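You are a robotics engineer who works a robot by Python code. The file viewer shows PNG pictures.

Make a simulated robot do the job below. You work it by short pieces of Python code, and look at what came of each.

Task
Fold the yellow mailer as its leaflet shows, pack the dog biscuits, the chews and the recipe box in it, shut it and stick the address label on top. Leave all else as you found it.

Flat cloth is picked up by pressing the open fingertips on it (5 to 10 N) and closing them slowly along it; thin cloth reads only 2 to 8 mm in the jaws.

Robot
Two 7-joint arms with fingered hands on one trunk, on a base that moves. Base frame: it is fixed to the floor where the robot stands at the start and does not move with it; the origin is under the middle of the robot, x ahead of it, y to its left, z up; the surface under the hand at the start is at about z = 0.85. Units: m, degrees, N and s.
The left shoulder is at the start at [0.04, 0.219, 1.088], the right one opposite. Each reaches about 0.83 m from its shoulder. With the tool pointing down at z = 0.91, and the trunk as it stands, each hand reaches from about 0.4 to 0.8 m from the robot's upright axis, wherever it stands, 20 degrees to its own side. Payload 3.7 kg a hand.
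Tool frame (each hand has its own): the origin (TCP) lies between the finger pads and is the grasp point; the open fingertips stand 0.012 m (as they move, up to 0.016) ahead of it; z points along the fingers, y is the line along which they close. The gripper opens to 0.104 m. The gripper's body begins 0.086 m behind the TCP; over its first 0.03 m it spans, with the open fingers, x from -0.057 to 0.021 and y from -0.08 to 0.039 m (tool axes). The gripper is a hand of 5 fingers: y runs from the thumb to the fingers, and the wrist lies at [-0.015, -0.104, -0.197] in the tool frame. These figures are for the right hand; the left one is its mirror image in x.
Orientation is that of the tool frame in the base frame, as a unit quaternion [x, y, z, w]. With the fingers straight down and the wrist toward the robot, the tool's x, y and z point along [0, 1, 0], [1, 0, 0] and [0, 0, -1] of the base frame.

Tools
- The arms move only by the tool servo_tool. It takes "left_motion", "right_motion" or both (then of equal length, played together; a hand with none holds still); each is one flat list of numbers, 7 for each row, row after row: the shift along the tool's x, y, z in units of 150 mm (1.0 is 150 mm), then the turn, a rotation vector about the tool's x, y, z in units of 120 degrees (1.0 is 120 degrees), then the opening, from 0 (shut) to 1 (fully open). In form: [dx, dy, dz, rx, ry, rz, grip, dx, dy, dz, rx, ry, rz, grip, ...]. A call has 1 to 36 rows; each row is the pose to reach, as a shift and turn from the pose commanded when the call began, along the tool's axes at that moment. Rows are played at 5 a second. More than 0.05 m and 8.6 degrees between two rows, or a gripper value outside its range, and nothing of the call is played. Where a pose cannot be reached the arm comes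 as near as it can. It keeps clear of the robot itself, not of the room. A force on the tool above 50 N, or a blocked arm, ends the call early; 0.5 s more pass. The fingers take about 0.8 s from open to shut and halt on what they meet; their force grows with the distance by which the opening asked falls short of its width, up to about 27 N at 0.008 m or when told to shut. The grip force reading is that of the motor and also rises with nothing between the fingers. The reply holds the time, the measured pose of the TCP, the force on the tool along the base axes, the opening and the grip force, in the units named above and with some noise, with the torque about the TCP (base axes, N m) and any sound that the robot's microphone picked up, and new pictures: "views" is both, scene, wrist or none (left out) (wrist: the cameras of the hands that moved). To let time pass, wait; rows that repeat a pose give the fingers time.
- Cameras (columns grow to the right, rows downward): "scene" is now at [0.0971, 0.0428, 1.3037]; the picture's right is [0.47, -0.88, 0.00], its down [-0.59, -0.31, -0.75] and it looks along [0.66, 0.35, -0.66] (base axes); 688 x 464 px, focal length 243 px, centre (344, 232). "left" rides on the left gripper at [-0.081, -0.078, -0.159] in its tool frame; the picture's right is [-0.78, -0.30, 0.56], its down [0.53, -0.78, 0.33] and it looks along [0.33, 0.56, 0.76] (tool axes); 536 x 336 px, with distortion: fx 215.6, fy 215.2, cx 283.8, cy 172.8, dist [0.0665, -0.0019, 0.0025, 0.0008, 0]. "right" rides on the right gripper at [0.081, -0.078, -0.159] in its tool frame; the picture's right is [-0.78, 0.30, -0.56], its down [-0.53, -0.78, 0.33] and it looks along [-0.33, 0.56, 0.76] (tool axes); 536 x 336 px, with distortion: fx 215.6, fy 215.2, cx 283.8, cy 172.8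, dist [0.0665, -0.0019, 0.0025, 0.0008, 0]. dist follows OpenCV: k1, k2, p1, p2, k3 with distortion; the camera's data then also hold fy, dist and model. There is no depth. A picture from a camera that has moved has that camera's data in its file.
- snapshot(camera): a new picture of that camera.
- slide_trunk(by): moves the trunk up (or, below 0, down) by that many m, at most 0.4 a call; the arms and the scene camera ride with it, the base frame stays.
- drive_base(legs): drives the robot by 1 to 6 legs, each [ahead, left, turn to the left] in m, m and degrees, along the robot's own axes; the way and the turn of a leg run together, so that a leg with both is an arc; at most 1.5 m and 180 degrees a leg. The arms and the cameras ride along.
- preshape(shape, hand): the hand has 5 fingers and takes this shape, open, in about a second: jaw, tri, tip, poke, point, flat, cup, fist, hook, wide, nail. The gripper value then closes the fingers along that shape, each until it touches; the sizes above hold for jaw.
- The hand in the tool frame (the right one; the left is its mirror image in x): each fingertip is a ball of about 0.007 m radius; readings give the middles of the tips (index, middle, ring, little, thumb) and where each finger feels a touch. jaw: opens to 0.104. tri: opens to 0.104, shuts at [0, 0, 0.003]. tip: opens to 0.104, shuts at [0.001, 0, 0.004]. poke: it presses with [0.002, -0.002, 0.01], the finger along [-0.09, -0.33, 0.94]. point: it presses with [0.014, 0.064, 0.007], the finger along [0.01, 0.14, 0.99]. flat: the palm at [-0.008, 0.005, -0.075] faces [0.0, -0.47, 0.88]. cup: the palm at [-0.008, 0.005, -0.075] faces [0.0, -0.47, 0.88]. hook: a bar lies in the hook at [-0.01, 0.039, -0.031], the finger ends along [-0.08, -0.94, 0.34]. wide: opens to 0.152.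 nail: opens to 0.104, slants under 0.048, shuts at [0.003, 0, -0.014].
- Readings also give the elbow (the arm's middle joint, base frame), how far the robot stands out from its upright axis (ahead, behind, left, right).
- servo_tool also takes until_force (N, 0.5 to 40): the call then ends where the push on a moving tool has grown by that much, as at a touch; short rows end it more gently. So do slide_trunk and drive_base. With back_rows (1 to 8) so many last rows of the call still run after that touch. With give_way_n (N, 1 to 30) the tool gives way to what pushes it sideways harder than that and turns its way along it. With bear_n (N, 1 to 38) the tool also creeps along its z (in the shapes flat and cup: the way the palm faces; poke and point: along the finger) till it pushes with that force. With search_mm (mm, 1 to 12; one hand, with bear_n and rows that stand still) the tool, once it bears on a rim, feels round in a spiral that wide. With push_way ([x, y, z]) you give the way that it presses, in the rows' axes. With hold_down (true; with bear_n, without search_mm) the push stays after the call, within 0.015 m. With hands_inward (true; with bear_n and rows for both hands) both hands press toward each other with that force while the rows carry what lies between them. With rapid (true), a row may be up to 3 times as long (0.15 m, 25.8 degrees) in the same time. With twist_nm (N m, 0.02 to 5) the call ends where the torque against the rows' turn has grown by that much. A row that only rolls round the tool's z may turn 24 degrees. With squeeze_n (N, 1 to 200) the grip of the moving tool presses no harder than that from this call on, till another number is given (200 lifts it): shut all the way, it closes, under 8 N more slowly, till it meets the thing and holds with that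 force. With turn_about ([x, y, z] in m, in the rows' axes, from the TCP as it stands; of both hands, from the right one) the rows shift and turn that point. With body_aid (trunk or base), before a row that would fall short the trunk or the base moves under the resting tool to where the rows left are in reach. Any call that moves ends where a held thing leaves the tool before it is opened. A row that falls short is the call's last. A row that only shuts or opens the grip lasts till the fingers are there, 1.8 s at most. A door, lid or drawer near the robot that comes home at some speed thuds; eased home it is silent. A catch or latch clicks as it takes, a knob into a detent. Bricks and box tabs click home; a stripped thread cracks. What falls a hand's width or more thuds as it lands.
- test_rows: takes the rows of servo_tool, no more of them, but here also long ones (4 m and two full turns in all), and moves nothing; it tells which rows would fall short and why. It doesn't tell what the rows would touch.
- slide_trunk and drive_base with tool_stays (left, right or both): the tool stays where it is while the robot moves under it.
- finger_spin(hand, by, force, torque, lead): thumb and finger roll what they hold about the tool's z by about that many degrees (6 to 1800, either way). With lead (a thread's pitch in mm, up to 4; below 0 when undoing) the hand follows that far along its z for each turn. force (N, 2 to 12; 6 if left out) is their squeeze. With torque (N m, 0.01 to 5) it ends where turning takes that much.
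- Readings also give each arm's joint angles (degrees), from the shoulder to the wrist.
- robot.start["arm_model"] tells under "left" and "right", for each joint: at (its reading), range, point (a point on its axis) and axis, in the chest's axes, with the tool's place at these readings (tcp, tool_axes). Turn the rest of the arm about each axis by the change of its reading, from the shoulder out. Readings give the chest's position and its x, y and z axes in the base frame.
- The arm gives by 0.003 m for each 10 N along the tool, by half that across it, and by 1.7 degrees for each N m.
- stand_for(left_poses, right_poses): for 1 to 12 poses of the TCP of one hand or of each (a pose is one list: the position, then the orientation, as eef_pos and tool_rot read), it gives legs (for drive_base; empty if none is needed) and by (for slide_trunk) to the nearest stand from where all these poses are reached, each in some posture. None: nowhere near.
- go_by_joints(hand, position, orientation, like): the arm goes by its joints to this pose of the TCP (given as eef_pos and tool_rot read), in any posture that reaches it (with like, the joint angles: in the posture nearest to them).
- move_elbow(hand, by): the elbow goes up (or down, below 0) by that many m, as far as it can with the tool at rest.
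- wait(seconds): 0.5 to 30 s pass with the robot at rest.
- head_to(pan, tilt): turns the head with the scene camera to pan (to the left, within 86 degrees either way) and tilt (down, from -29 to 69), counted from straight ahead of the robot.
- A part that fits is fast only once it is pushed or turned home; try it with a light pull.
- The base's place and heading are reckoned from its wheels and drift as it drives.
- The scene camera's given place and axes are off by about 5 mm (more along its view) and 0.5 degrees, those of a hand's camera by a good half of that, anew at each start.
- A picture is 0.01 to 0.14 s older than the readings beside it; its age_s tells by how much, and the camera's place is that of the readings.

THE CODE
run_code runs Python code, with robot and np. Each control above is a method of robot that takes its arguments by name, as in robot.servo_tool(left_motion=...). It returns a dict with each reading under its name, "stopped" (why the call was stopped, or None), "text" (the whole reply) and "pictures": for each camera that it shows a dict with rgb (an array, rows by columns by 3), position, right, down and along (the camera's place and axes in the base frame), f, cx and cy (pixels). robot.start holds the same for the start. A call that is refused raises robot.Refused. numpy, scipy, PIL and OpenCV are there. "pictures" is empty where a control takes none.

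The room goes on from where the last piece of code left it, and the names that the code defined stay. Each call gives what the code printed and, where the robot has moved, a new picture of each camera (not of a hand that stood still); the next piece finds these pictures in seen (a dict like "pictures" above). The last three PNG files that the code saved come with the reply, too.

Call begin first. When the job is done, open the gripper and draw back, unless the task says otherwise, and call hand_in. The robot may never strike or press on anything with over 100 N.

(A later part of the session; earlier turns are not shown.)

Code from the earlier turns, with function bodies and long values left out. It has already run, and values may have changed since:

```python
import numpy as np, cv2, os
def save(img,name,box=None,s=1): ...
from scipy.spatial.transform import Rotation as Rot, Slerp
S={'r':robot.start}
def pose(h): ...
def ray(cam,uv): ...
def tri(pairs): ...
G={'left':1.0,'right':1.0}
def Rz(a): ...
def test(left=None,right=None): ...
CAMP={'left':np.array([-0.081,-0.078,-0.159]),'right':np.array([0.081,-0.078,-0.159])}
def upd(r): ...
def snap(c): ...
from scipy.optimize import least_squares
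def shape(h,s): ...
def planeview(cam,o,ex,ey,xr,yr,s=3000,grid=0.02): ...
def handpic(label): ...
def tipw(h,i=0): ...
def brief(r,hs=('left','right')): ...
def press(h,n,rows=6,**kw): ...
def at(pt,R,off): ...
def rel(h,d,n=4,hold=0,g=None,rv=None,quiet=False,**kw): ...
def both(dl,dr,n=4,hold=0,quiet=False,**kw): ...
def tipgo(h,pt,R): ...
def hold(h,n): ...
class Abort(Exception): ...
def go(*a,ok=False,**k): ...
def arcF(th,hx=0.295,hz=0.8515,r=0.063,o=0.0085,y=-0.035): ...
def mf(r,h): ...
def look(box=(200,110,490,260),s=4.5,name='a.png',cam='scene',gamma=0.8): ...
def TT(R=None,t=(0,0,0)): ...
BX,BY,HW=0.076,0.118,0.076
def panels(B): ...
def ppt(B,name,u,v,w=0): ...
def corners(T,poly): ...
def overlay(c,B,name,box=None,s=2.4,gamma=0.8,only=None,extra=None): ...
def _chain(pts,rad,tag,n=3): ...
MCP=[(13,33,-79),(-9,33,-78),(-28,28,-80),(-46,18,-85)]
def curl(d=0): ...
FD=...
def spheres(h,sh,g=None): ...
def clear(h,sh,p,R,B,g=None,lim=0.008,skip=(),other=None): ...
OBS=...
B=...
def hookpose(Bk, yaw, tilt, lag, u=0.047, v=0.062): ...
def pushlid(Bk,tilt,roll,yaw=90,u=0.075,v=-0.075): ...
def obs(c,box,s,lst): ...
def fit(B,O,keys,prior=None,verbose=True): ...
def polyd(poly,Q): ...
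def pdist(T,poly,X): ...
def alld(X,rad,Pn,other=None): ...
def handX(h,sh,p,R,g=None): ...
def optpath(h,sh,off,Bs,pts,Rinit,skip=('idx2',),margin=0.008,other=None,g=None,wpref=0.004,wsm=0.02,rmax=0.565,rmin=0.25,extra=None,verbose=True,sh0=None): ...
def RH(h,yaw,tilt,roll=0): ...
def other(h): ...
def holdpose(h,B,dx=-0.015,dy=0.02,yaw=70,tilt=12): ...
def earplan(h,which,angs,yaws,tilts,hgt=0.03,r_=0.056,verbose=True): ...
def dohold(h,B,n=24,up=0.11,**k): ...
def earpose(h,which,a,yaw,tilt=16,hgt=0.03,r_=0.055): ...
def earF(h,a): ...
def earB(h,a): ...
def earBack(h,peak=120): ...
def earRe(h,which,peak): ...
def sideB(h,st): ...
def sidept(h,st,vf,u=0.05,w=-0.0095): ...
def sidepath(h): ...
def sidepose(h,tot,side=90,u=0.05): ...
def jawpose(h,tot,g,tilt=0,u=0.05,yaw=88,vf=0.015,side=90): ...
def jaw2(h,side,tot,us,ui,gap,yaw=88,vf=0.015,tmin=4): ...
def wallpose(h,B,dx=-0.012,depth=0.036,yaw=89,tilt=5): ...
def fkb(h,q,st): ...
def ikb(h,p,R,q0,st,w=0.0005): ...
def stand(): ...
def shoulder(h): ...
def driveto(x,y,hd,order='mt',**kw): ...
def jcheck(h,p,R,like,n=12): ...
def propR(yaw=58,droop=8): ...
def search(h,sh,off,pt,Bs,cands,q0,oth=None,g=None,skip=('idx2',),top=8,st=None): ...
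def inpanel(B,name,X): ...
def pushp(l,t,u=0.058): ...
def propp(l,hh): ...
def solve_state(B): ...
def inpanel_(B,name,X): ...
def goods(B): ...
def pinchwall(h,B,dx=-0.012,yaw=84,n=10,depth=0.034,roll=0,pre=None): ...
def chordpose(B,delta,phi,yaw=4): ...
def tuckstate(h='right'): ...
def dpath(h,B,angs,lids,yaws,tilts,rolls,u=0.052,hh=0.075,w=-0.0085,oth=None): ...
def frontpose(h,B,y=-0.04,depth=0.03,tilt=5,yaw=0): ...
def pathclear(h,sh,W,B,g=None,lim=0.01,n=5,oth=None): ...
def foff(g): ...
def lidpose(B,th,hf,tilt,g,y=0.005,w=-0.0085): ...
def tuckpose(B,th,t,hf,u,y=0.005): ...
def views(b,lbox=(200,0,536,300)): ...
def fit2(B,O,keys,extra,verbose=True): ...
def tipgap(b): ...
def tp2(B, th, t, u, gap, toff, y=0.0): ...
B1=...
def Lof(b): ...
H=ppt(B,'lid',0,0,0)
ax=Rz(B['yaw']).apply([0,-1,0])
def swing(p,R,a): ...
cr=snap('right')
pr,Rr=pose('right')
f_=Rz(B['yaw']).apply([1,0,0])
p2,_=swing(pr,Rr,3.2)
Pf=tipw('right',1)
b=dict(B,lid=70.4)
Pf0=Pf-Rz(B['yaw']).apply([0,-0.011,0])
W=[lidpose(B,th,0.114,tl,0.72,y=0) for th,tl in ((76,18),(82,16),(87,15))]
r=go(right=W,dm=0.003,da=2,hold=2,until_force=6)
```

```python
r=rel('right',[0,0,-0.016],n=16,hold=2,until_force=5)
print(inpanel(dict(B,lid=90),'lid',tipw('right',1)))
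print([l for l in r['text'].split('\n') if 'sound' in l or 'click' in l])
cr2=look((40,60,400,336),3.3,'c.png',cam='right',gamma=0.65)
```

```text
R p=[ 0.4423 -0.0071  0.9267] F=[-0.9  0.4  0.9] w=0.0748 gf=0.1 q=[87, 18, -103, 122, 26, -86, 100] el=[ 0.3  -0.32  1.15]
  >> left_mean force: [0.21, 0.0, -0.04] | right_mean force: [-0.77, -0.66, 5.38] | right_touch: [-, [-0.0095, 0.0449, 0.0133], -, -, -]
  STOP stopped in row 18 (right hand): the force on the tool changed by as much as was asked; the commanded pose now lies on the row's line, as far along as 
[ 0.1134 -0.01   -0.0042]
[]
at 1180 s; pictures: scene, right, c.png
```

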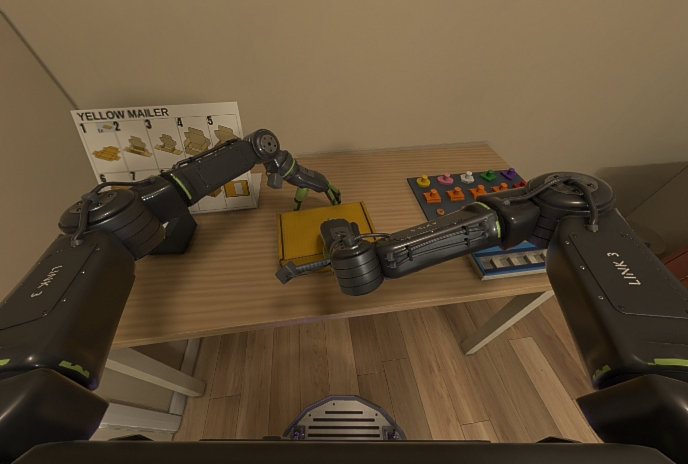

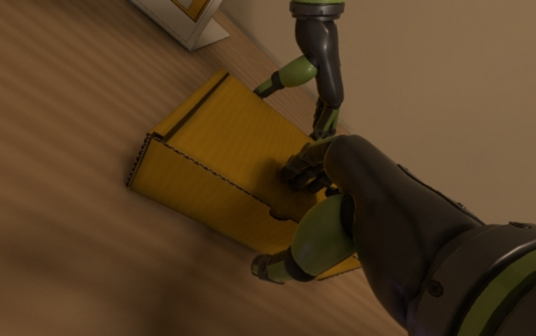

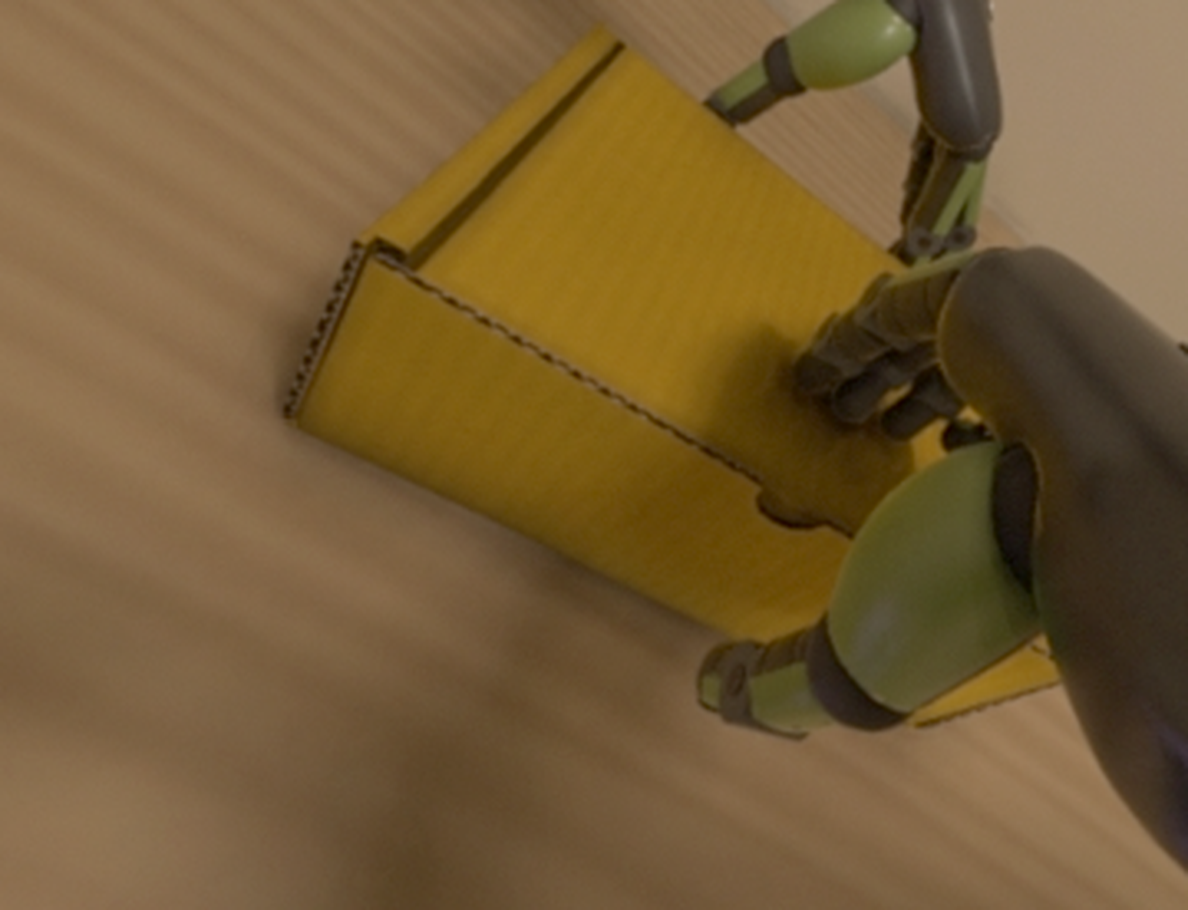

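```python
r=rel('right',[0,0,0.03],n=10,hold=2)
pl,Rl=pose('left')
r=go(left=[(pl+0.01*f_,Rl,1),(pl+0.01*f_+[0,0,0.08],Rl,1),(np.array([0.58,0.15,1.04]),Rl,1),(np.array([0.50,0.22,1.06]),RH('left',55,8,10),1)],dm=0.02,da=6)
pr,Rr=pose('right')
r=go(right=[(pr+[0,0,0.03],Rr,0.72),(np.array([0.45,-0.2,1.02]),RH('right',35,20,10),0.72)],dm=0.025,da=6,hold=3)
cs=look((260,175,400,295),8,'a.png',gamma=0.7); cl=look((200,0,536,300),3,'b.png',cam='left'); cr=look((50,0,400,300),3,'c.png',cam='right')
```

```text
R p=[ 0.4426 -0.006   0.9574] F=[-1.3  0.8 -0.3] w=0.0745 gf=0.0 q=[89, 19, -100, 124, 31, -88, 98] el=[ 0.31 -0.32  1.16]
  >> left_mean force: [-0.25, 0.31, -0.44] | right_mean force: [-0.12, 0.01, -0.44]
 L p=[0.5002 0.2204 1.0601] F=[-0.  -0.2 -0.2] w=0.0975 gf=0.0 q=[84, 73, -71, 103, 113, -62, -17] el=[0.23 0.51 1.17]
 R p=[ 0.4501 -0.2018  1.0186] F=[ 0.2  0.9 -0.1] w=0.0745 gf=0.0 q=[100, 69, -104, 116, 102, -26, -2] el=[ 0.1  -0.51  1.2 ]
  >> left_mean force: [0.2, -0.04, 0.15] | right_mean force: [-0.33, -0.18, 0.08]
at 1193 s; pictures: scene, right, left, a.png, b.png, c.png
```

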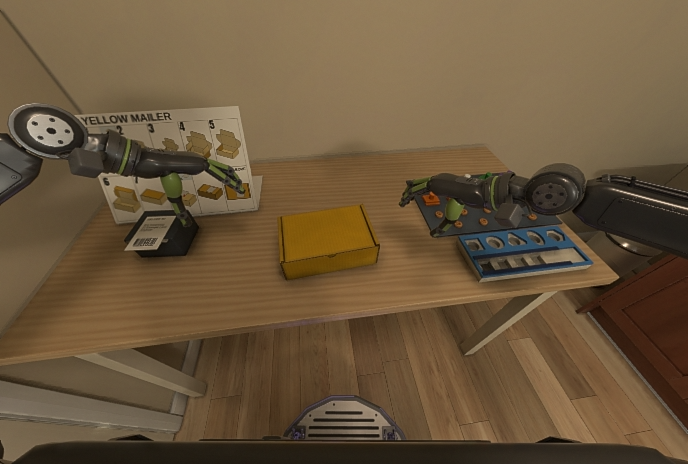

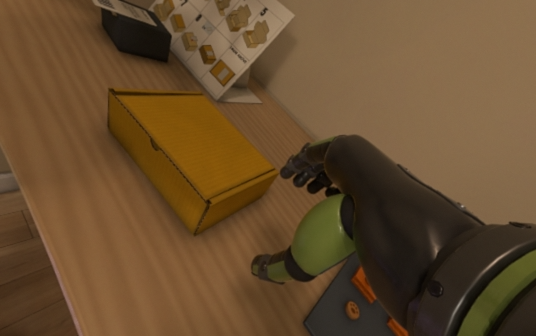

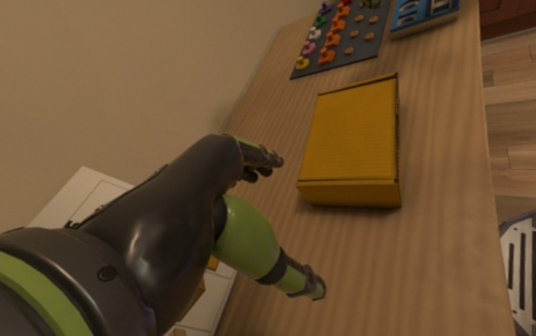

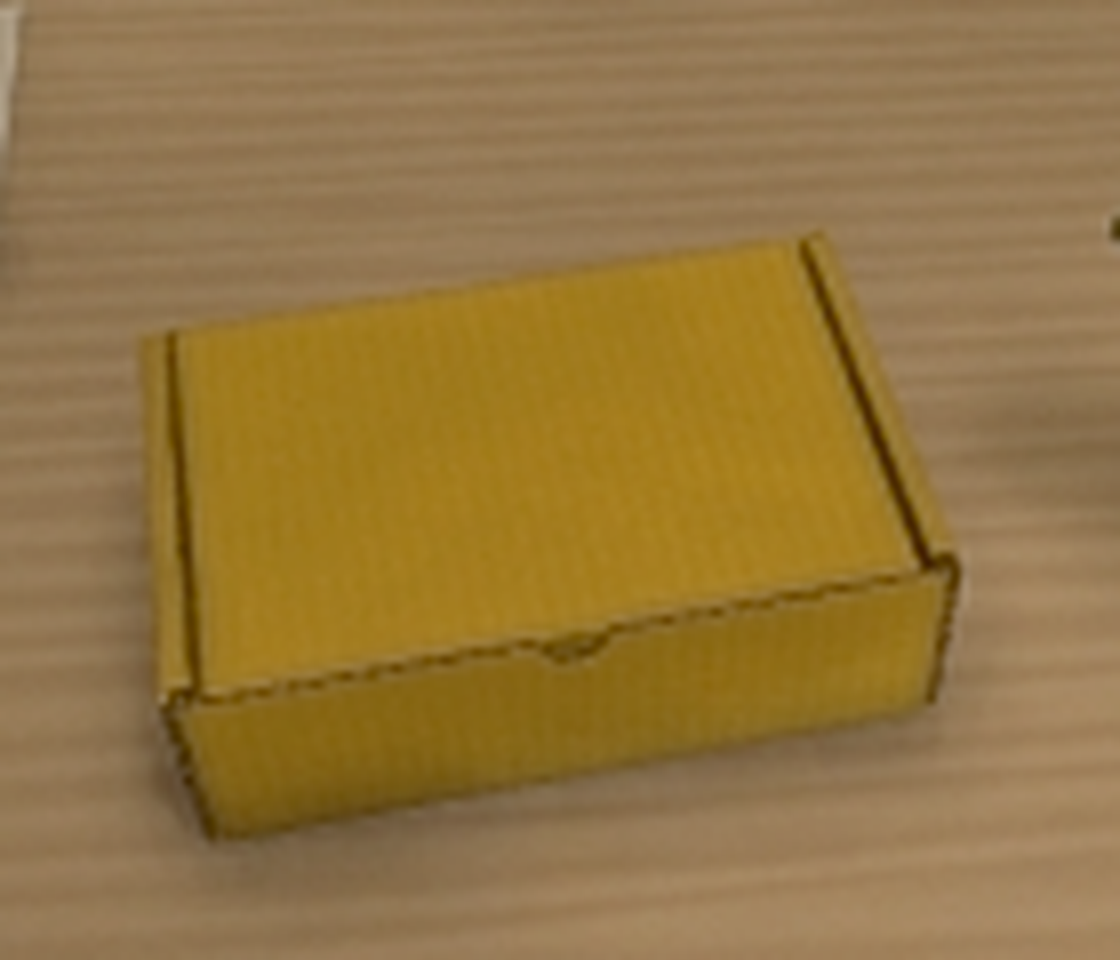

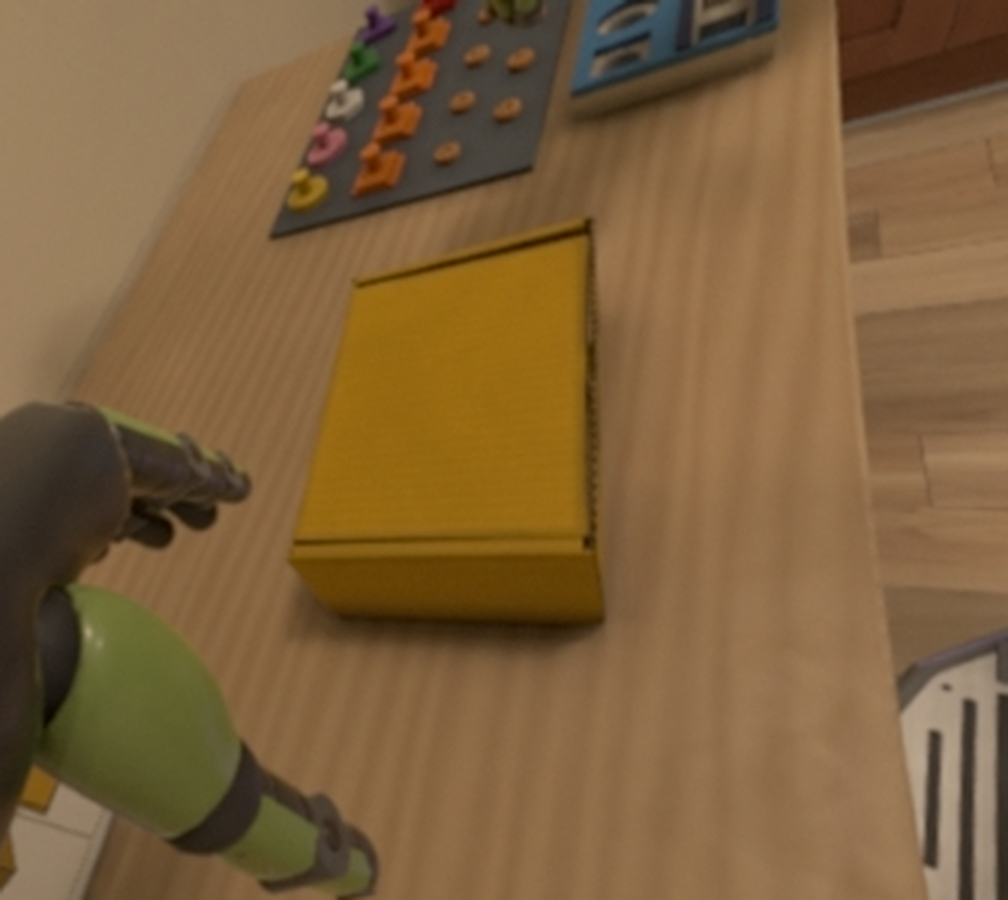

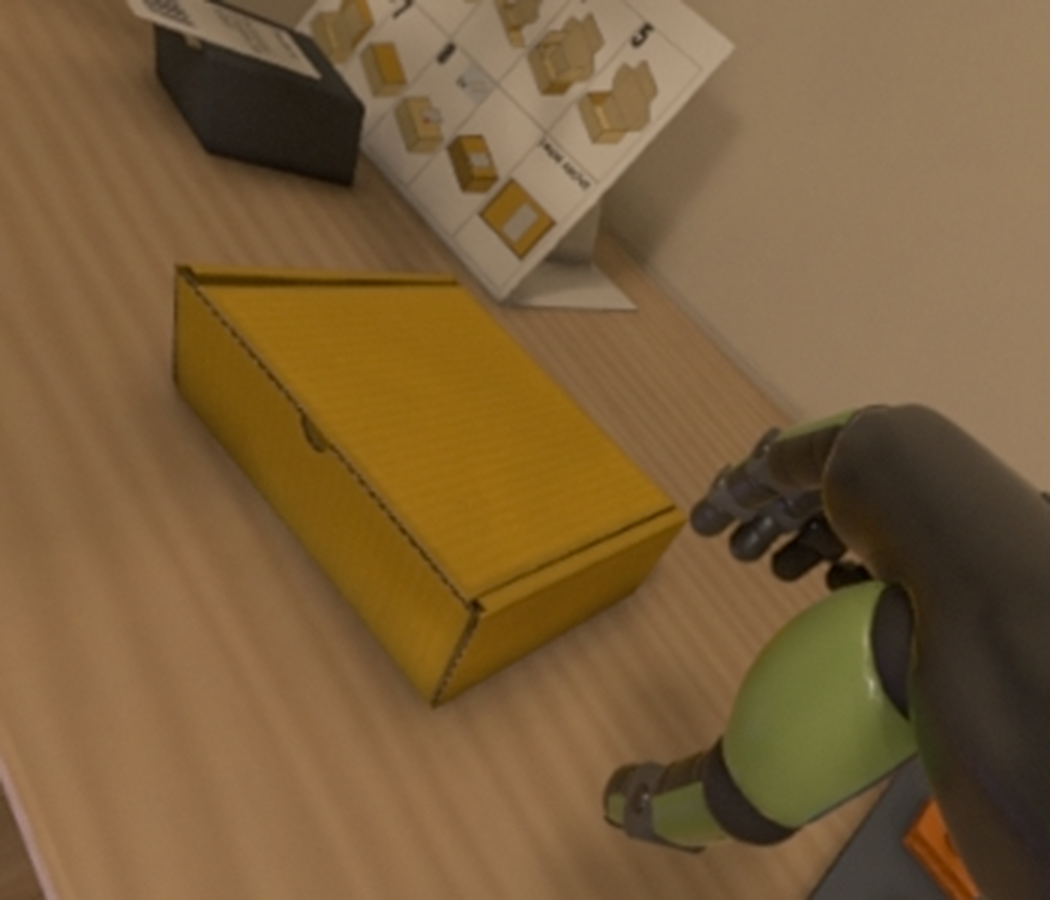

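```python
O=obs(cs,(260,175,400,295),8,[('front',HW-.011,0,(577,660)),('sR',HW,-BX,(958,560)),('sL',HW,BX,(163,703)),('sL',0,BX,(214,838)),('sR',0,-BX,(936,701)),('sL',HW,-BX,(140,338)),('sR',HW,BX,(825,232))])
O+=obs(cl,(200,0,536,300),3,[('sR',HW,-BX,(592,220)),('sL',HW,BX,(598,553)),('sL',0,BX,(604,620)),('sL',HW,-BX,(291,560)),('sR',HW,BX,(355,281))])
O+=obs(cr,(50,0,400,300),3,[('sL',HW,BX,(177,267)),('sR',HW,-BX,(480,612)),('sR',HW,BX,(688,518)),('sR',0,-BX,(434,707))])
B.update(lid=91,tuck=90); B.update(fit(B,O,['x','y','yaw'])); goods(B)
pl,Rl=pose('left')
r=go(left=[(np.array([0.52,0.16,1.08]),RH('left',45,12,10),1)],dm=0.025,quiet=True)
r=upd(robot.head_to(pan=45,tilt=38))
cs=r['pictures']['scene']; save(cs['rgb'],'a.png',(230,130,460,330),5)
```

```text
{'x': 0.52, 'y': -0.0008, 'yaw': 5.1}
 res mm [1.9 2.9 3.9 5.4 4.1 2.6 2.8 5.6 5.7 2.9 4.5 3.9 1.6 2.1 1.  1.5]
at 1198 s; pictures: scene, left, a.png
```

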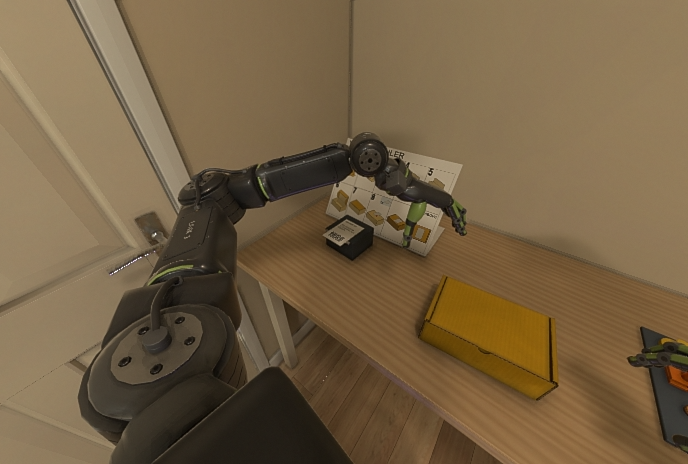

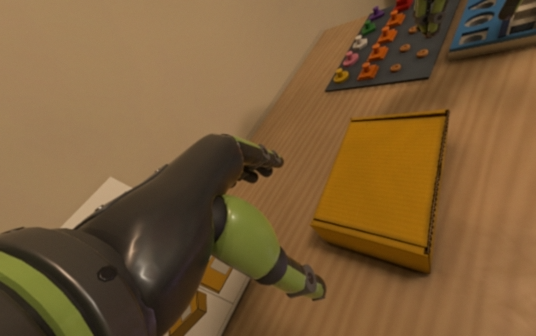

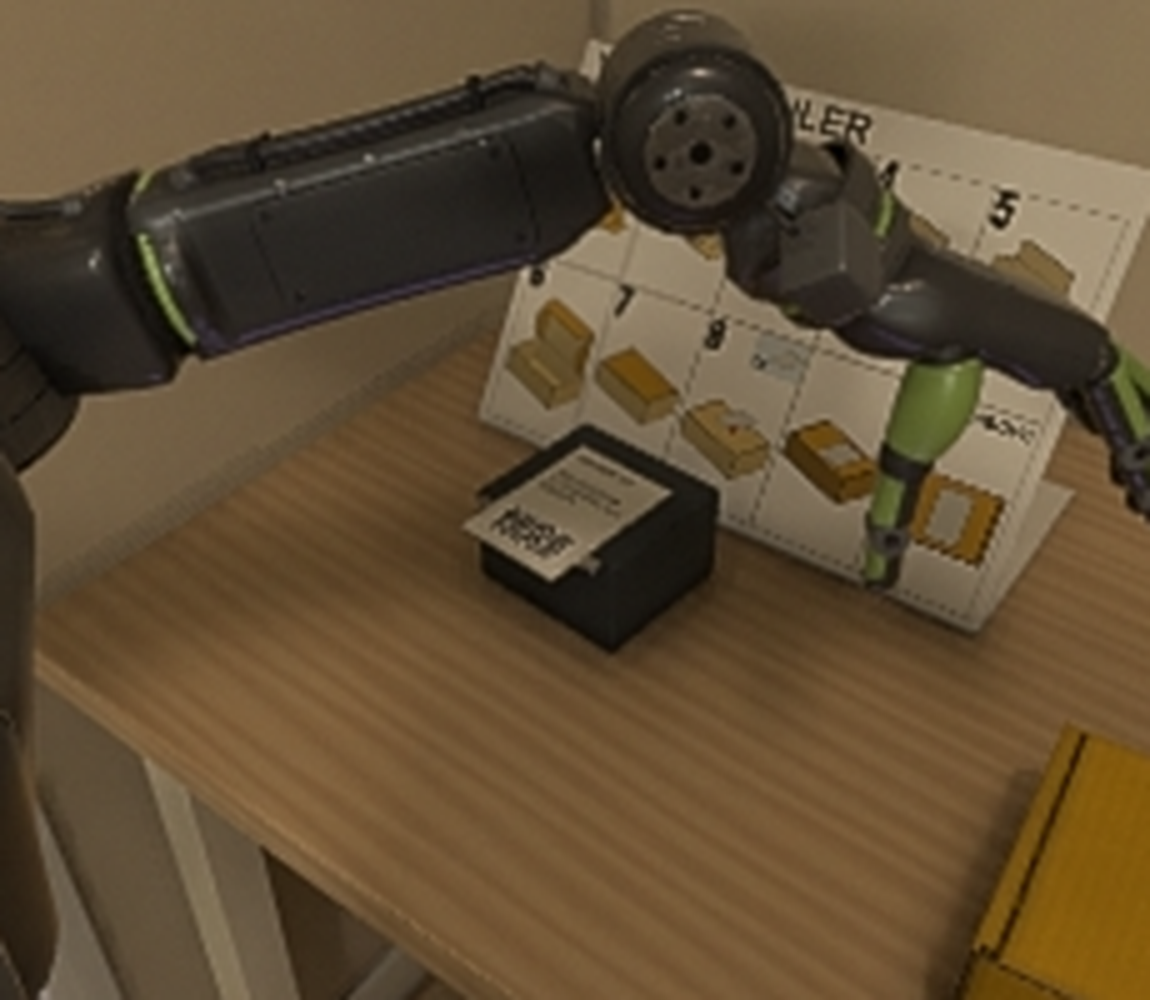

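```python
r=driveto(-0.09,0.005,0)
L0=np.array([0.56,0.44,0.92])
def camdir(h,p,R):
    cp=p+R.apply(CAMP[h]); s=1 if h=='left' else -1
    cam=dict(position=cp,right=R.apply([-0.78,-0.30*s,0.56*s]),down=R.apply([0.53*s,-0.78,0.33]),along=R.apply([0.33*s,0.56,0.76]))
    return cam
def px(h,p,R,X):
    c=camdir(h,p,R); d=np.array(X)-c['position']; return (np.array([d@c['right'],d@c['down']])/(d@c['along'])*215.5+[284,173]).round(),round(float(np.linalg.norm(d)),3)
for p,(y,t,ro) in (((0.50,0.47,1.0),(0,40,0)),((0.48,0.46,0.98),(-15,45,0)),((0.50,0.42,1.0),(-30,40,0)),((0.50,0.36,0.98),(-45,45,0)),((0.5,0.33,0.97),(-55,50,0))):
    R=RH('left',y,t,ro); p=np.array(p)
    print(p,(y,t,ro),px('left',p,R,L0),ikb('left',p,R,S['r']['left_joint angles'],stand()),clear('left','jaw',p,R,B,1,lim=0.02))
```

```text
L p=[0.4008 0.2113 1.0775] F=[-0.2  0.4  0.1] w=0.0975 gf=0.0 q=[84, 67, -69, 109, 98, -55, 6] el=[0.09 0.51 1.17]
 R p=[ 0.3817 -0.1562  1.0178] F=[-0.2 -0.1  0.4] w=0.0745 gf=0.1 q=[100, 69, -104, 116, 102, -26, -2] el=[ 0.08 -0.5   1.2 ]
stand [-0.096  0.008  0.1    1.179]
[0.5  0.47 1.  ] (0, 40, 0) (array([355., 220.]), 0.274) ([18, 66, -14, 94, 43, -22, 25], 0.0, 0.0, array([0.  , 0.51, 1.06]), 0.446) {}
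[0.48 0.46 0.98] (-15, 45, 0) (array([355., 205.]), 0.27) ([9, 32, 12, 105, 12, -39, 18], 0.0, 0.0, array([0.01, 0.4 , 0.92]), 0.403) {}
[0.5  0.42 1.  ] (-30, 40, 0) (array([342., 226.]), 0.279) ([57, 64, -67, 107, -2, -70, 88], 0.0, 0.0, array([0.08, 0.5 , 1.1 ]), 0.397) {}
[0.5  0.36 0.98] (-45, 45, 0) (array([317., 215.]), 0.306) ([65, 47, -82, 101, -9, -98, 98], 0.0, 0.0, array([0.15, 0.44, 1.09]), 0.418) {}
[0.5  0.33 0.97] (-55, 50, 0) (array([318., 208.]), 0.325) ([70, 35, -92, 91, -8, -112, 105], 0.0, 0.0, array([0.2 , 0.39, 1.09]), 0.455) {}
at 1202 s; pictures: scene, right, left
```

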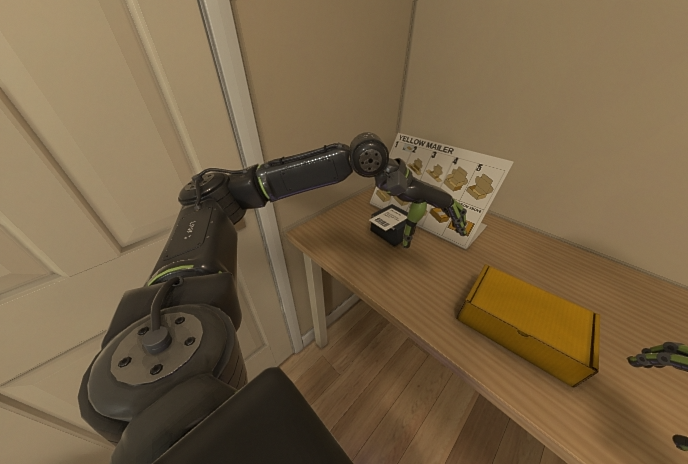

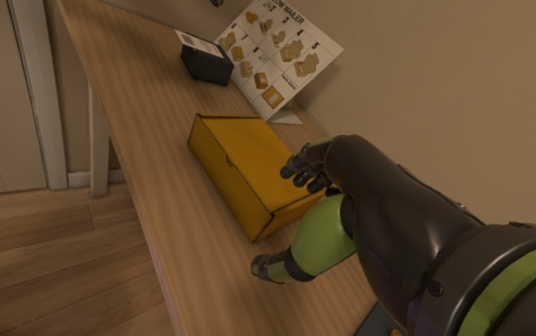

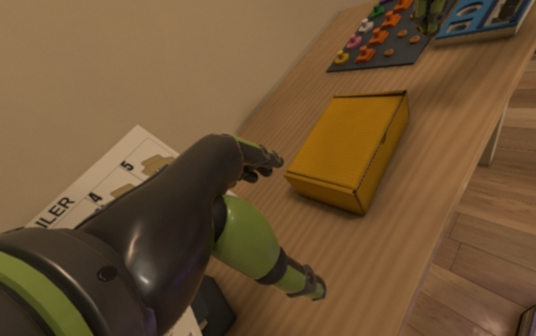

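```python
R=RH('left',-5,38,0); p=np.array([0.56,0.47,1.0])
W=[(np.array([0.46,0.36,1.05]),RH('left',15,25,0),0.3),(p,R,0.2)]
q=S['r']['left_joint angles']
for w in W: q,*o=ikb('left',w[0],w[1],q,stand()); print(q,o)
print(px('left',p,R,L0))
assert pathclear('left','jaw',W,B,lim=0.02)
r=go(left=W,dm=0.03,da=6,hold=2)
c1=look((250,130,536,336),4,'a.png',cam='left'); cs=look((340,160,520,280),6,'b.png')
```

```text
[75, 79, -72, 106, 70, -34, 21] [0.0, 0.0, array([0.02, 0.53, 1.17]), 0.4]
[50, 65, -49, 82, 28, -23, 47] [0.0, 0.0, array([0.06, 0.51, 1.09]), 0.486]
(array([366., 258.]), 0.228)
 L p=[0.5568 0.4692 1.002 ] F=[-0.2  0.2  0.1] w=0.0195 gf=0.0 q=[57, 68, -62, 84, 23, -21, 59] el=[0.06 0.51 1.12]
  >> left_mean force: [0.14, 0.16, -0.04] | right_mean force: [-0.22, 0.09, 0.06]
  off left [-0.0032 -0.0008  0.002 ] 0.2
at 1208 s; pictures: scene, left, a.png, b.png
```

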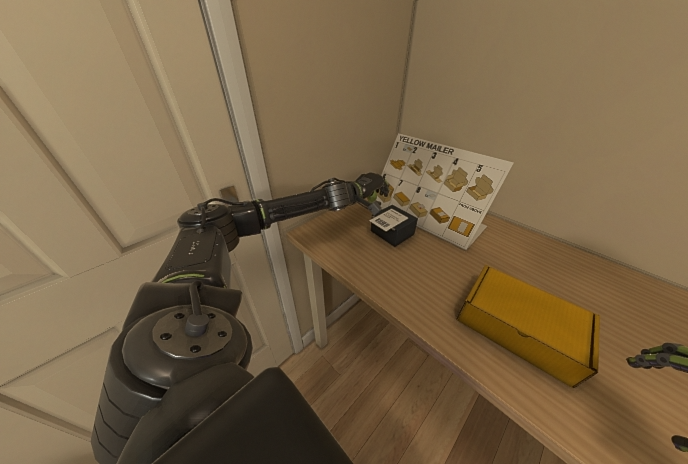

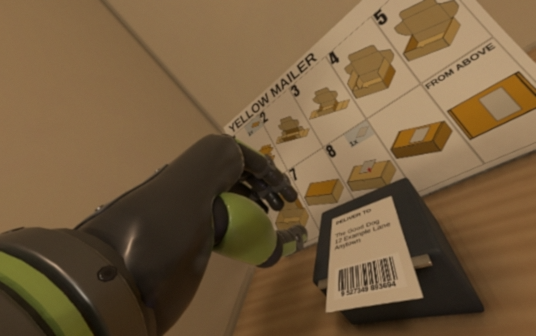

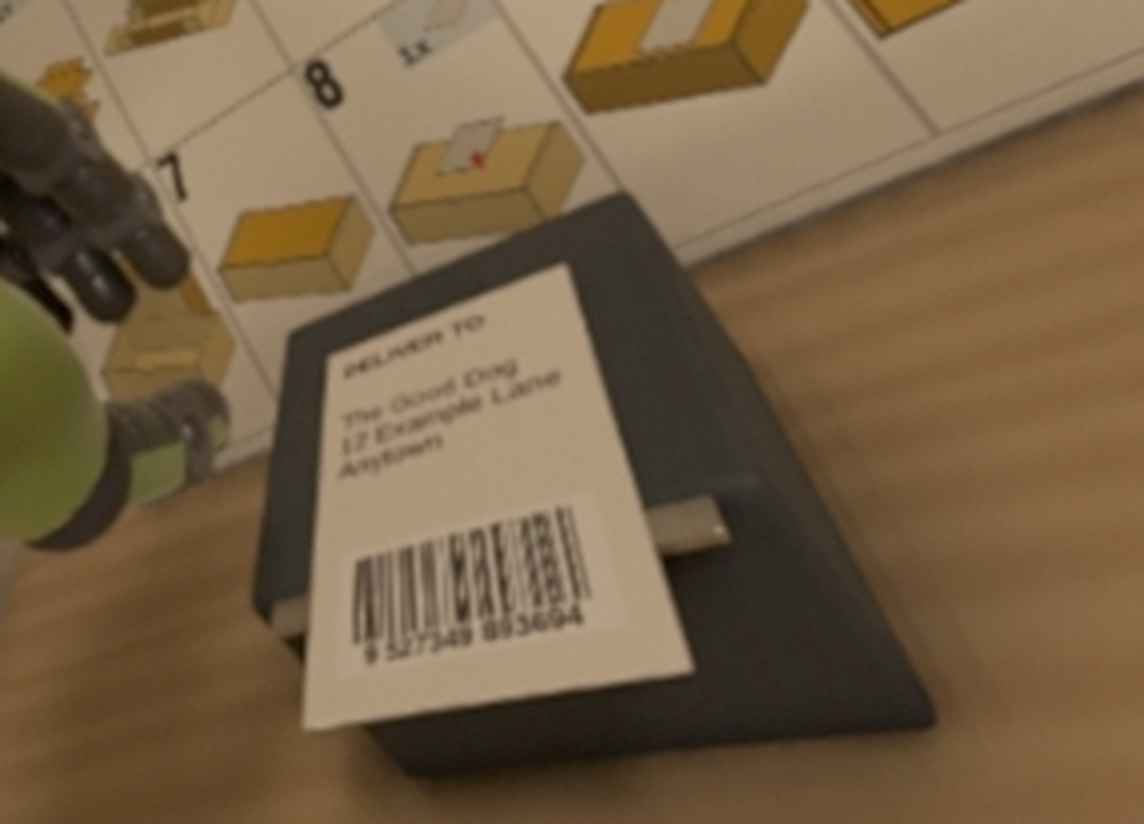

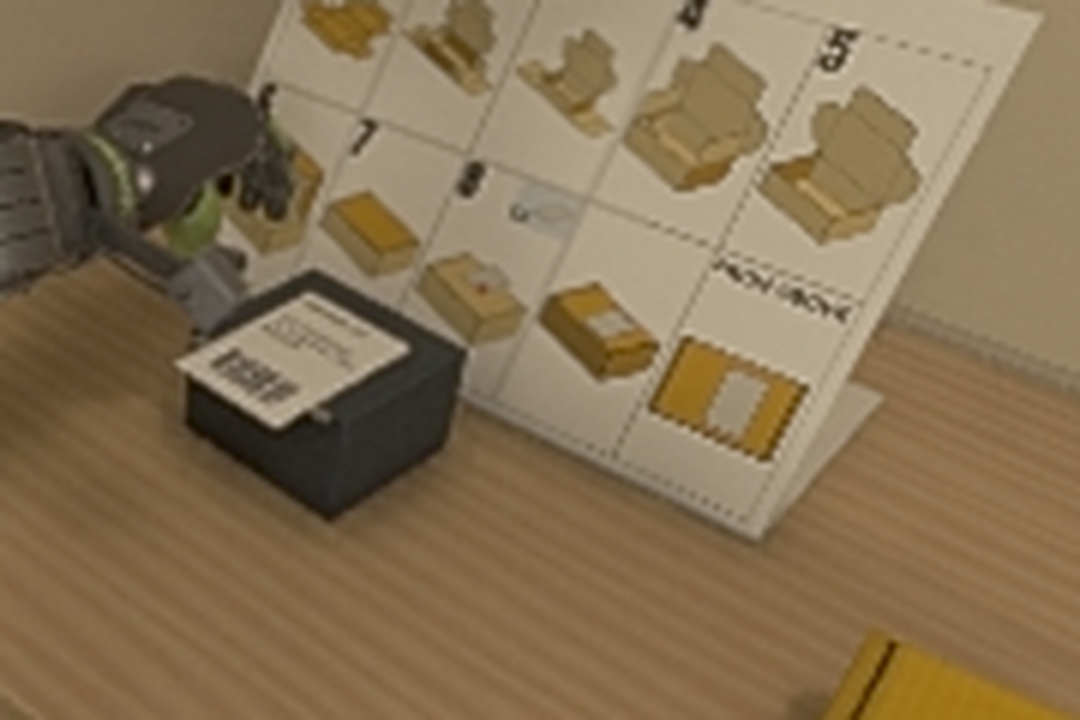

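```python
def P1(u): return np.array(u)/4+[250,130]
def P2(u): return np.array(u)/6+[340,160]
pts={'FL':((303,728),(174,364)),'FR':((694,670),(275,432)),'BR':((568,262),(411,349)),'BL':((330,355),(302,293)),'dBR':((628,192),(466,350)),'dBL':((290,332),(315,268)),'dFR':((752,485),(345,432)),'dFRb':((935,718),(330,520)),'bar':((730,540),(330,422))}
LP={}
for k,(a,b) in pts.items():
    X,e=tri([(c1,P1(a)),(cs,P2(b))]); LP[k]=X; print(k,X.round(4),e)
print(np.linalg.norm(LP['FL']-LP['FR']),np.linalg.norm(LP['FL']-LP['BL']),np.linalg.norm(LP['FR']-LP['BR']),np.linalg.norm(LP['BL']-LP['BR']))
c2=look((380,20,536,190),6,'a.png',cam='left')
```

```text
FL [0.5135 0.4756 0.9345] [0.0006, 0.0006]
FR [0.5143 0.4064 0.925 ] [0.0003, 0.0003]
BR [0.6256 0.3961 0.9274] [0.0014, 0.0014]
BL [0.6062 0.46   0.9449] [0.0011, 0.0011]
dBR [0.6491 0.3747 0.9249] [0.0021, 0.0021]
dBL [0.6739 0.4959 0.9158] [0.0018, 0.0018]
dFR [0.5507 0.3857 0.9166] [0.0001, 0.0001]
dFRb [0.5434 0.3826 0.8591] [0.0011, 0.0011]
bar [0.5387 0.3915 0.9243] [0.0034, 0.0034]
0.06991487273709639 0.09457598765416052 0.11183955562951681 0.06903484956542852
at 1208 s; pictures: a.png
```

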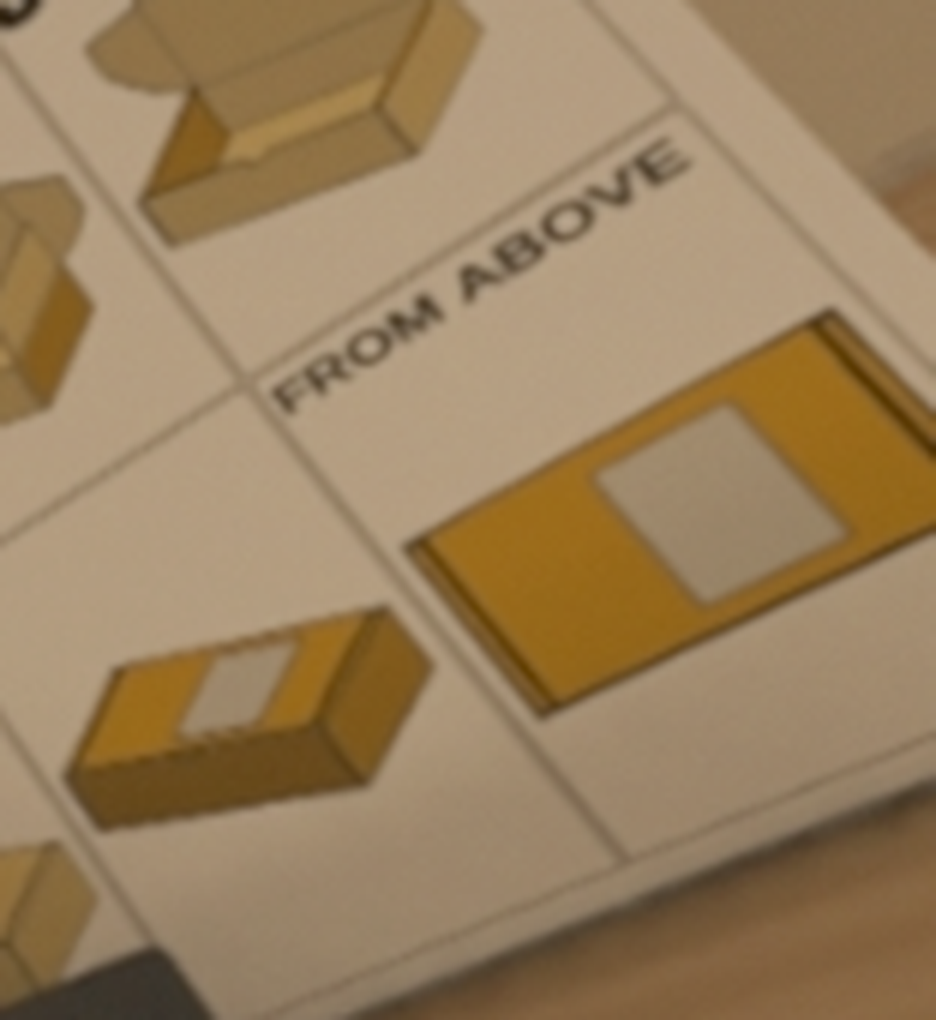

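```python
c1a,csa=c1,cs
for p,(y,t,ro) in (((0.58,0.33,0.93),(-25,50,0)),((0.60,0.33,0.93),(-30,55,0)),((0.56,0.32,0.94),(-35,50,0))):
    R=RH('left',y,t,ro); p=np.array(p)
    print(p,(y,t,ro),px('left',p,R,L0),camdir('left',p,R)['position'].round(3),ikb('left',p,R,S['r']['left_joint angles'],stand()),clear('left','jaw',p,R,B,0.2,lim=0.03))
cr=look((160,15,260,95),10,'c.png',cam='right',gamma=0.7)
```

```text
[0.58 0.33 0.93] (-25, 50, 0) (array([225., 252.]), 0.28) [0.458 0.184 0.972] ([47, 40, -61, 85, -31, -63, 94], 0.0, 0.0, array([0.14, 0.42, 1.01]), 0.479) {'mid1-disp': 30, 'mid2-disp': 19, 'rng1-disp': 24, 'rng2-disp': 10, 'lit1-disp': 28, 'lit2-disp': 16}
[0.6  0.33 0.93] (-30, 55, 0) (array([218., 260.]), 0.279) [0.489 0.172 0.957] ([50, 34, -66, 75, -37, -67, 101], 0.0, 0.0, array([0.16, 0.39, 1.01]), 0.509) {'mid2-disp': 20, 'rng1-disp': 25, 'rng2-disp': 12, 'lit1-disp': 28, 'lit2-disp': 17}
[0.56 0.32 0.94] (-35, 50, 0) (array([250., 237.]), 0.307) [0.466 0.155 0.982] ([49, 36, -65, 87, -29, -79, 93], 0.0, 0.0, array([0.15, 0.4 , 1.01]), 0.471) {'rng2-disp': 25, 'lit2-disp': 29}
at 1208 s; pictures: c.png
```

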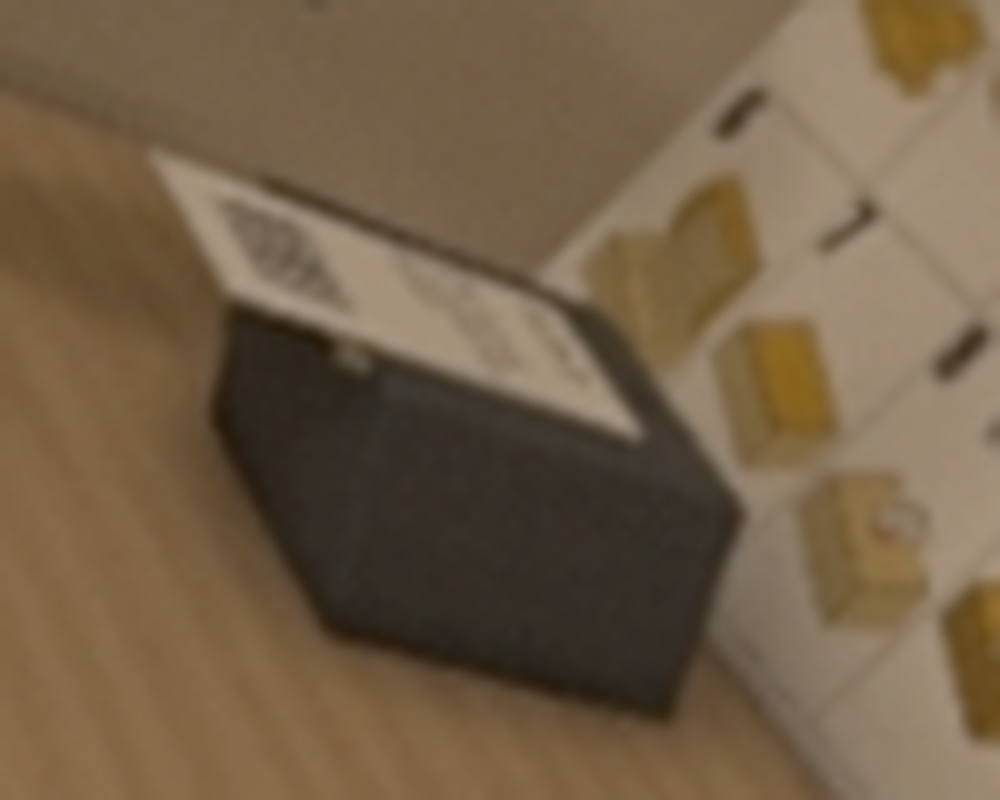

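```python
def P3(u): return np.array(u)/10+[160,15]
OL=[(c1a,k,P1(pts[k][0])) for k in ('FL','FR','BR','BL')]+[(csa,k,P2(pts[k][1])) for k in ('FL','FR','BR','BL')]
OL+=[(cr,'FL',P3((148,150))),(cr,'FR',P3((226,294))),(cr,'BR',P3((645,441))),(cr,'BL',P3((556,303)))]
def labc(x):
    R=Rot.from_euler('ZYX',x[3:6],degrees=True); w,l=x[6:8]/1000; o=x[:3]/1000
    return {k:o+R.apply(v) for k,v in dict(FL=(0,w/2,0),FR=(0,-w/2,0),BR=(l,-w/2,0),BL=(l,w/2,0)).items()}
def fitlab(OL,x0,wr=(0.02,0.02,0.02,0.02,0.02,0.3,0.02,0.02)):
    x0=np.array(x0,float)
    def f(x):
        C=labc(x); r=[]
        for c,k,u in OL:
            d=ray(c,u)[0]; w=C[k]-c['position']; r+=list((w-d*(w@d))/np.linalg.norm(w)*300)
        return np.r_[r,(x-x0)*wr]
    s=least_squares(f,x0); print(s.x.round(1),np.linalg.norm(f(s.x)[:3*len(OL)].reshape(-1,3),axis=1).round(1)); return s.x
XL=fitlab(OL,[520,440,922,-3,0,0,72,112])
for k,u in (('dBR',(742,512)),('dFR',(385,378)),('dFRb',(330,635)),('bar',(362,372))):
    X,e=tri([(c1a,P1(pts[k][0])),(csa,P2(pts[k][1])),(cr,P3(u))]); LP[k]=X; print(k,X.round(4),e)
print({k:v.round(4) for k,v in labc(XL).items()})
```

```text
[518.7 444.9 923.   -5.3  -0.6   0.   76.5 113.1] [0.2 0.2 0.2 0.6 1.1 0.4 1.  1.7 0.6 0.9 0.7 0.2]
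dBR [0.6524 0.3754 0.9213] [0.0014, 0.0033, 0.0022]
dFR [0.5462 0.3844 0.9214] [0.001, 0.0015, 0.0007]
dFRb [0.5486 0.3841 0.8513] [0.0014, 0.0031, 0.0019]
bar [0.5436 0.3931 0.9191] [0.0036, 0.0037, 0.0007]
{'FL': array([0.5222, 0.483 , 0.923 ]), 'FR': array([0.5152, 0.4068, 0.923 ]), 'BR': array([0.6278, 0.3965, 0.9242]), 'BL': array([0.6348, 0.4727, 0.9242])}
at 1208 s; pictures: none, as the robot has not moved
```

```python
print(FD['jaw0'],FD['jaw'],MCP)
RL=Rot.from_euler('ZYX',XL[3:6],degrees=True); OLb=XL[:3]/1000
OBS.pop('disp',None)
def labclear(p,R,g):
    C,rad,tag=spheres('left','jaw',g); X=RL.inv().apply(R.apply(C)+p-OLb); out={}
    for nm,lo,hi in (('lab',(0,-0.038,-0.0003),(0.113,0.038,0.0003)),('blk',(0.032,-0.06,-0.073),(0.14,0.06,-0.001)),('bar',(0.025,-0.05,-0.007),(0.033,0.05,-0.001))):
        d=np.linalg.norm(np.maximum(0,np.maximum(np.array(lo)-X,X-np.array(hi))),axis=1)-rad
        for i in np.where(d<0.006)[0]: k=tag[i]+'-'+nm; out[k]=min(out.get(k,99),round(d[i]*1000,1))
    return out
for tl in (50,56,62,68):
    R=Rz(XL[3])*RH('left',0,tl); p=at(OLb+RL.apply([0.013,-0.005,0]),R,[0,0,0.004])
    print(tl,p.round(3),labclear(p,R,0.03),labclear(p,R,0.3),clear('left','jaw',p,R,B,0.3,lim=0.04),ikb('left',p,R,S['r']['left_joint angles'],stand()))
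```

```text
([[(9, 20, -35), (8, 11, -11), (6, 7, 4)], [(-10, 33, -32), (-11, 18, -8), (-11, 7, 4)], [(-28, 29, -35), (-27, 18, -12), (-27, 8, 0)], [(-45, 22, -45), (-43, 16, -26), (-42, 10, -12)]], [(2, -25, -50), (1, -11, -18), (0, -8, 3)]) ([[(9, 51, -38), (7, 58, -13), (6, 59, 3)], [(-10, 63, -43), (-11, 64, -15), (-11, 59, 4)], [(-28, 57, -43), (-28, 61, -17), (-28, 60, 0)], [(-45, 44, -54), (-44, 53, -35), (-43, 57, -19)]], [(3, -40, -52), (1, -51, -18), (0, -59, 2)]) [(13, 33, -79), (-9, 33, -78), (-28, 28, -80), (-46, 18, -85)]
50 [0.528 0.439 0.926] {'idx2-lab': np.float64(-0.8), 'mid2-lab': np.float64(-0.8), 'rng2-lab': np.float64(2.6), 'thb1-lab': np.float64(3.6), 'thb2-lab': np.float64(-5.3), 'idx2-bar': np.float64(2.9), 'mid2-bar': np.float64(2.9)} {} {} ([18, 54, -21, 81, 12, 1, 45], 0.0, 0.0, array([0.02, 0.48, 1.  ]), 0.491)
56 [0.528 0.439 0.925] {'idx2-lab': np.float64(-0.2), 'mid2-lab': np.float64(-0.3), 'rng2-lab': np.float64(2.8), 'thb1-lab': np.float64(3.2), 'thb2-lab': np.float64(-3.9), 'idx2-bar': np.float64(3.8), 'mid2-bar': np.float64(3.8)} {} {} ([15, 49, -15, 78, 15, 8, 35], 0.0, 0.0, array([0.02, 0.46, 0.98]), 0.499)
62 [0.528 0.439 0.925] {'idx2-lab': np.float64(0.2), 'mid2-lab': np.float64(0.2), 'rng2-lab': np.float64(3.0), 'thb1-lab': np.float64(3.2), 'thb2-lab': np.float64(-2.7), 'idx2-bar': np.float64(4.6), 'mid2-bar': np.float64(4.6)} {} {'wrist1-table': 32} ([14, 46, -13, 75, 20, 16, 27], 0.0, 0.0, array([0.02, 0.45, 0.97]), 0.509)
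68 [0.528 0.439 0.925] {'idx2-lab': np.float64(0.6), 'mid2-lab': np.float64(0.6), 'rng2-lab': np.float64(3.1), 'thb1-lab': np.float64(3.3), 'thb2-lab': np.float64(-1.5), 'idx2-bar': np.float64(5.5), 'mid2-bar': np.float64(5.5)} {} {'wrist0-table': 28, 'wrist1-table': 9} ([15, 44, -15, 70, 27, 26, 20], 0.0, 0.0, array([0.02, 0.44, 0.96]), 0.522)
at 1208 s; pictures: none, as the robot has not moved
```

```python
Rg=Rz(XL[3])*RH('left',0,62); pg=at(OLb+RL.apply([0.0135,-0.005,0]),Rg,[0,0,0.004]); fl=RL.apply([1,0,0])
W=[(np.array([0.47,0.45,1.0]),RH('left',-5,42,0),0.35),(pg-0.07*fl+[0,0,0.04],Rg,0.35),(pg-0.05*fl,Rg,0.35)]
pathclear('left','jaw',W,B,lim=0.02)
pc,Rc=pose('left')
for w in W:
    for t in (0.5,1): print(labclear(pc+(w[0]-pc)*t,w[1],0.35),end=' ')
    pc=w[0]
test(left=W)
r=go(left=W,dm=0.02,da=4,hold=2)
c1=snap('left'); C=labc(XL); overlay(c1,None,'a.png',(200,100,536,336),3.5,extra=np.array(list(C.values())+[tipw('left',i) for i in range(5)]))
```

```text
{} {} {} {} {} {} every row is in reach
left fingertips at the last pose, as now bent (base frame): [[0.527, 0.412, 0.937], [0.525, 0.429, 0.937], [0.522, 0.445, 0.94], [0.51, 0.459, 0.947], [0.509, 0.417, 0.906]]
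 L p=[0.4807 0.4457 0.9236] F=[ 0.2 -0.7  0.2] w=0.0335 gf=0.1 q=[14, 66, -39, 85, -104, -34, 172] el=[-0.    0.51  1.05]
  >> left_mean force: [0.2, 0.23, -0.25] | right_mean force: [-0.07, -0.01, -0.43]
  off left [ 0.0023  0.0021 -0.0009] 0.4
at 1211 s; pictures: scene, left, a.png
```

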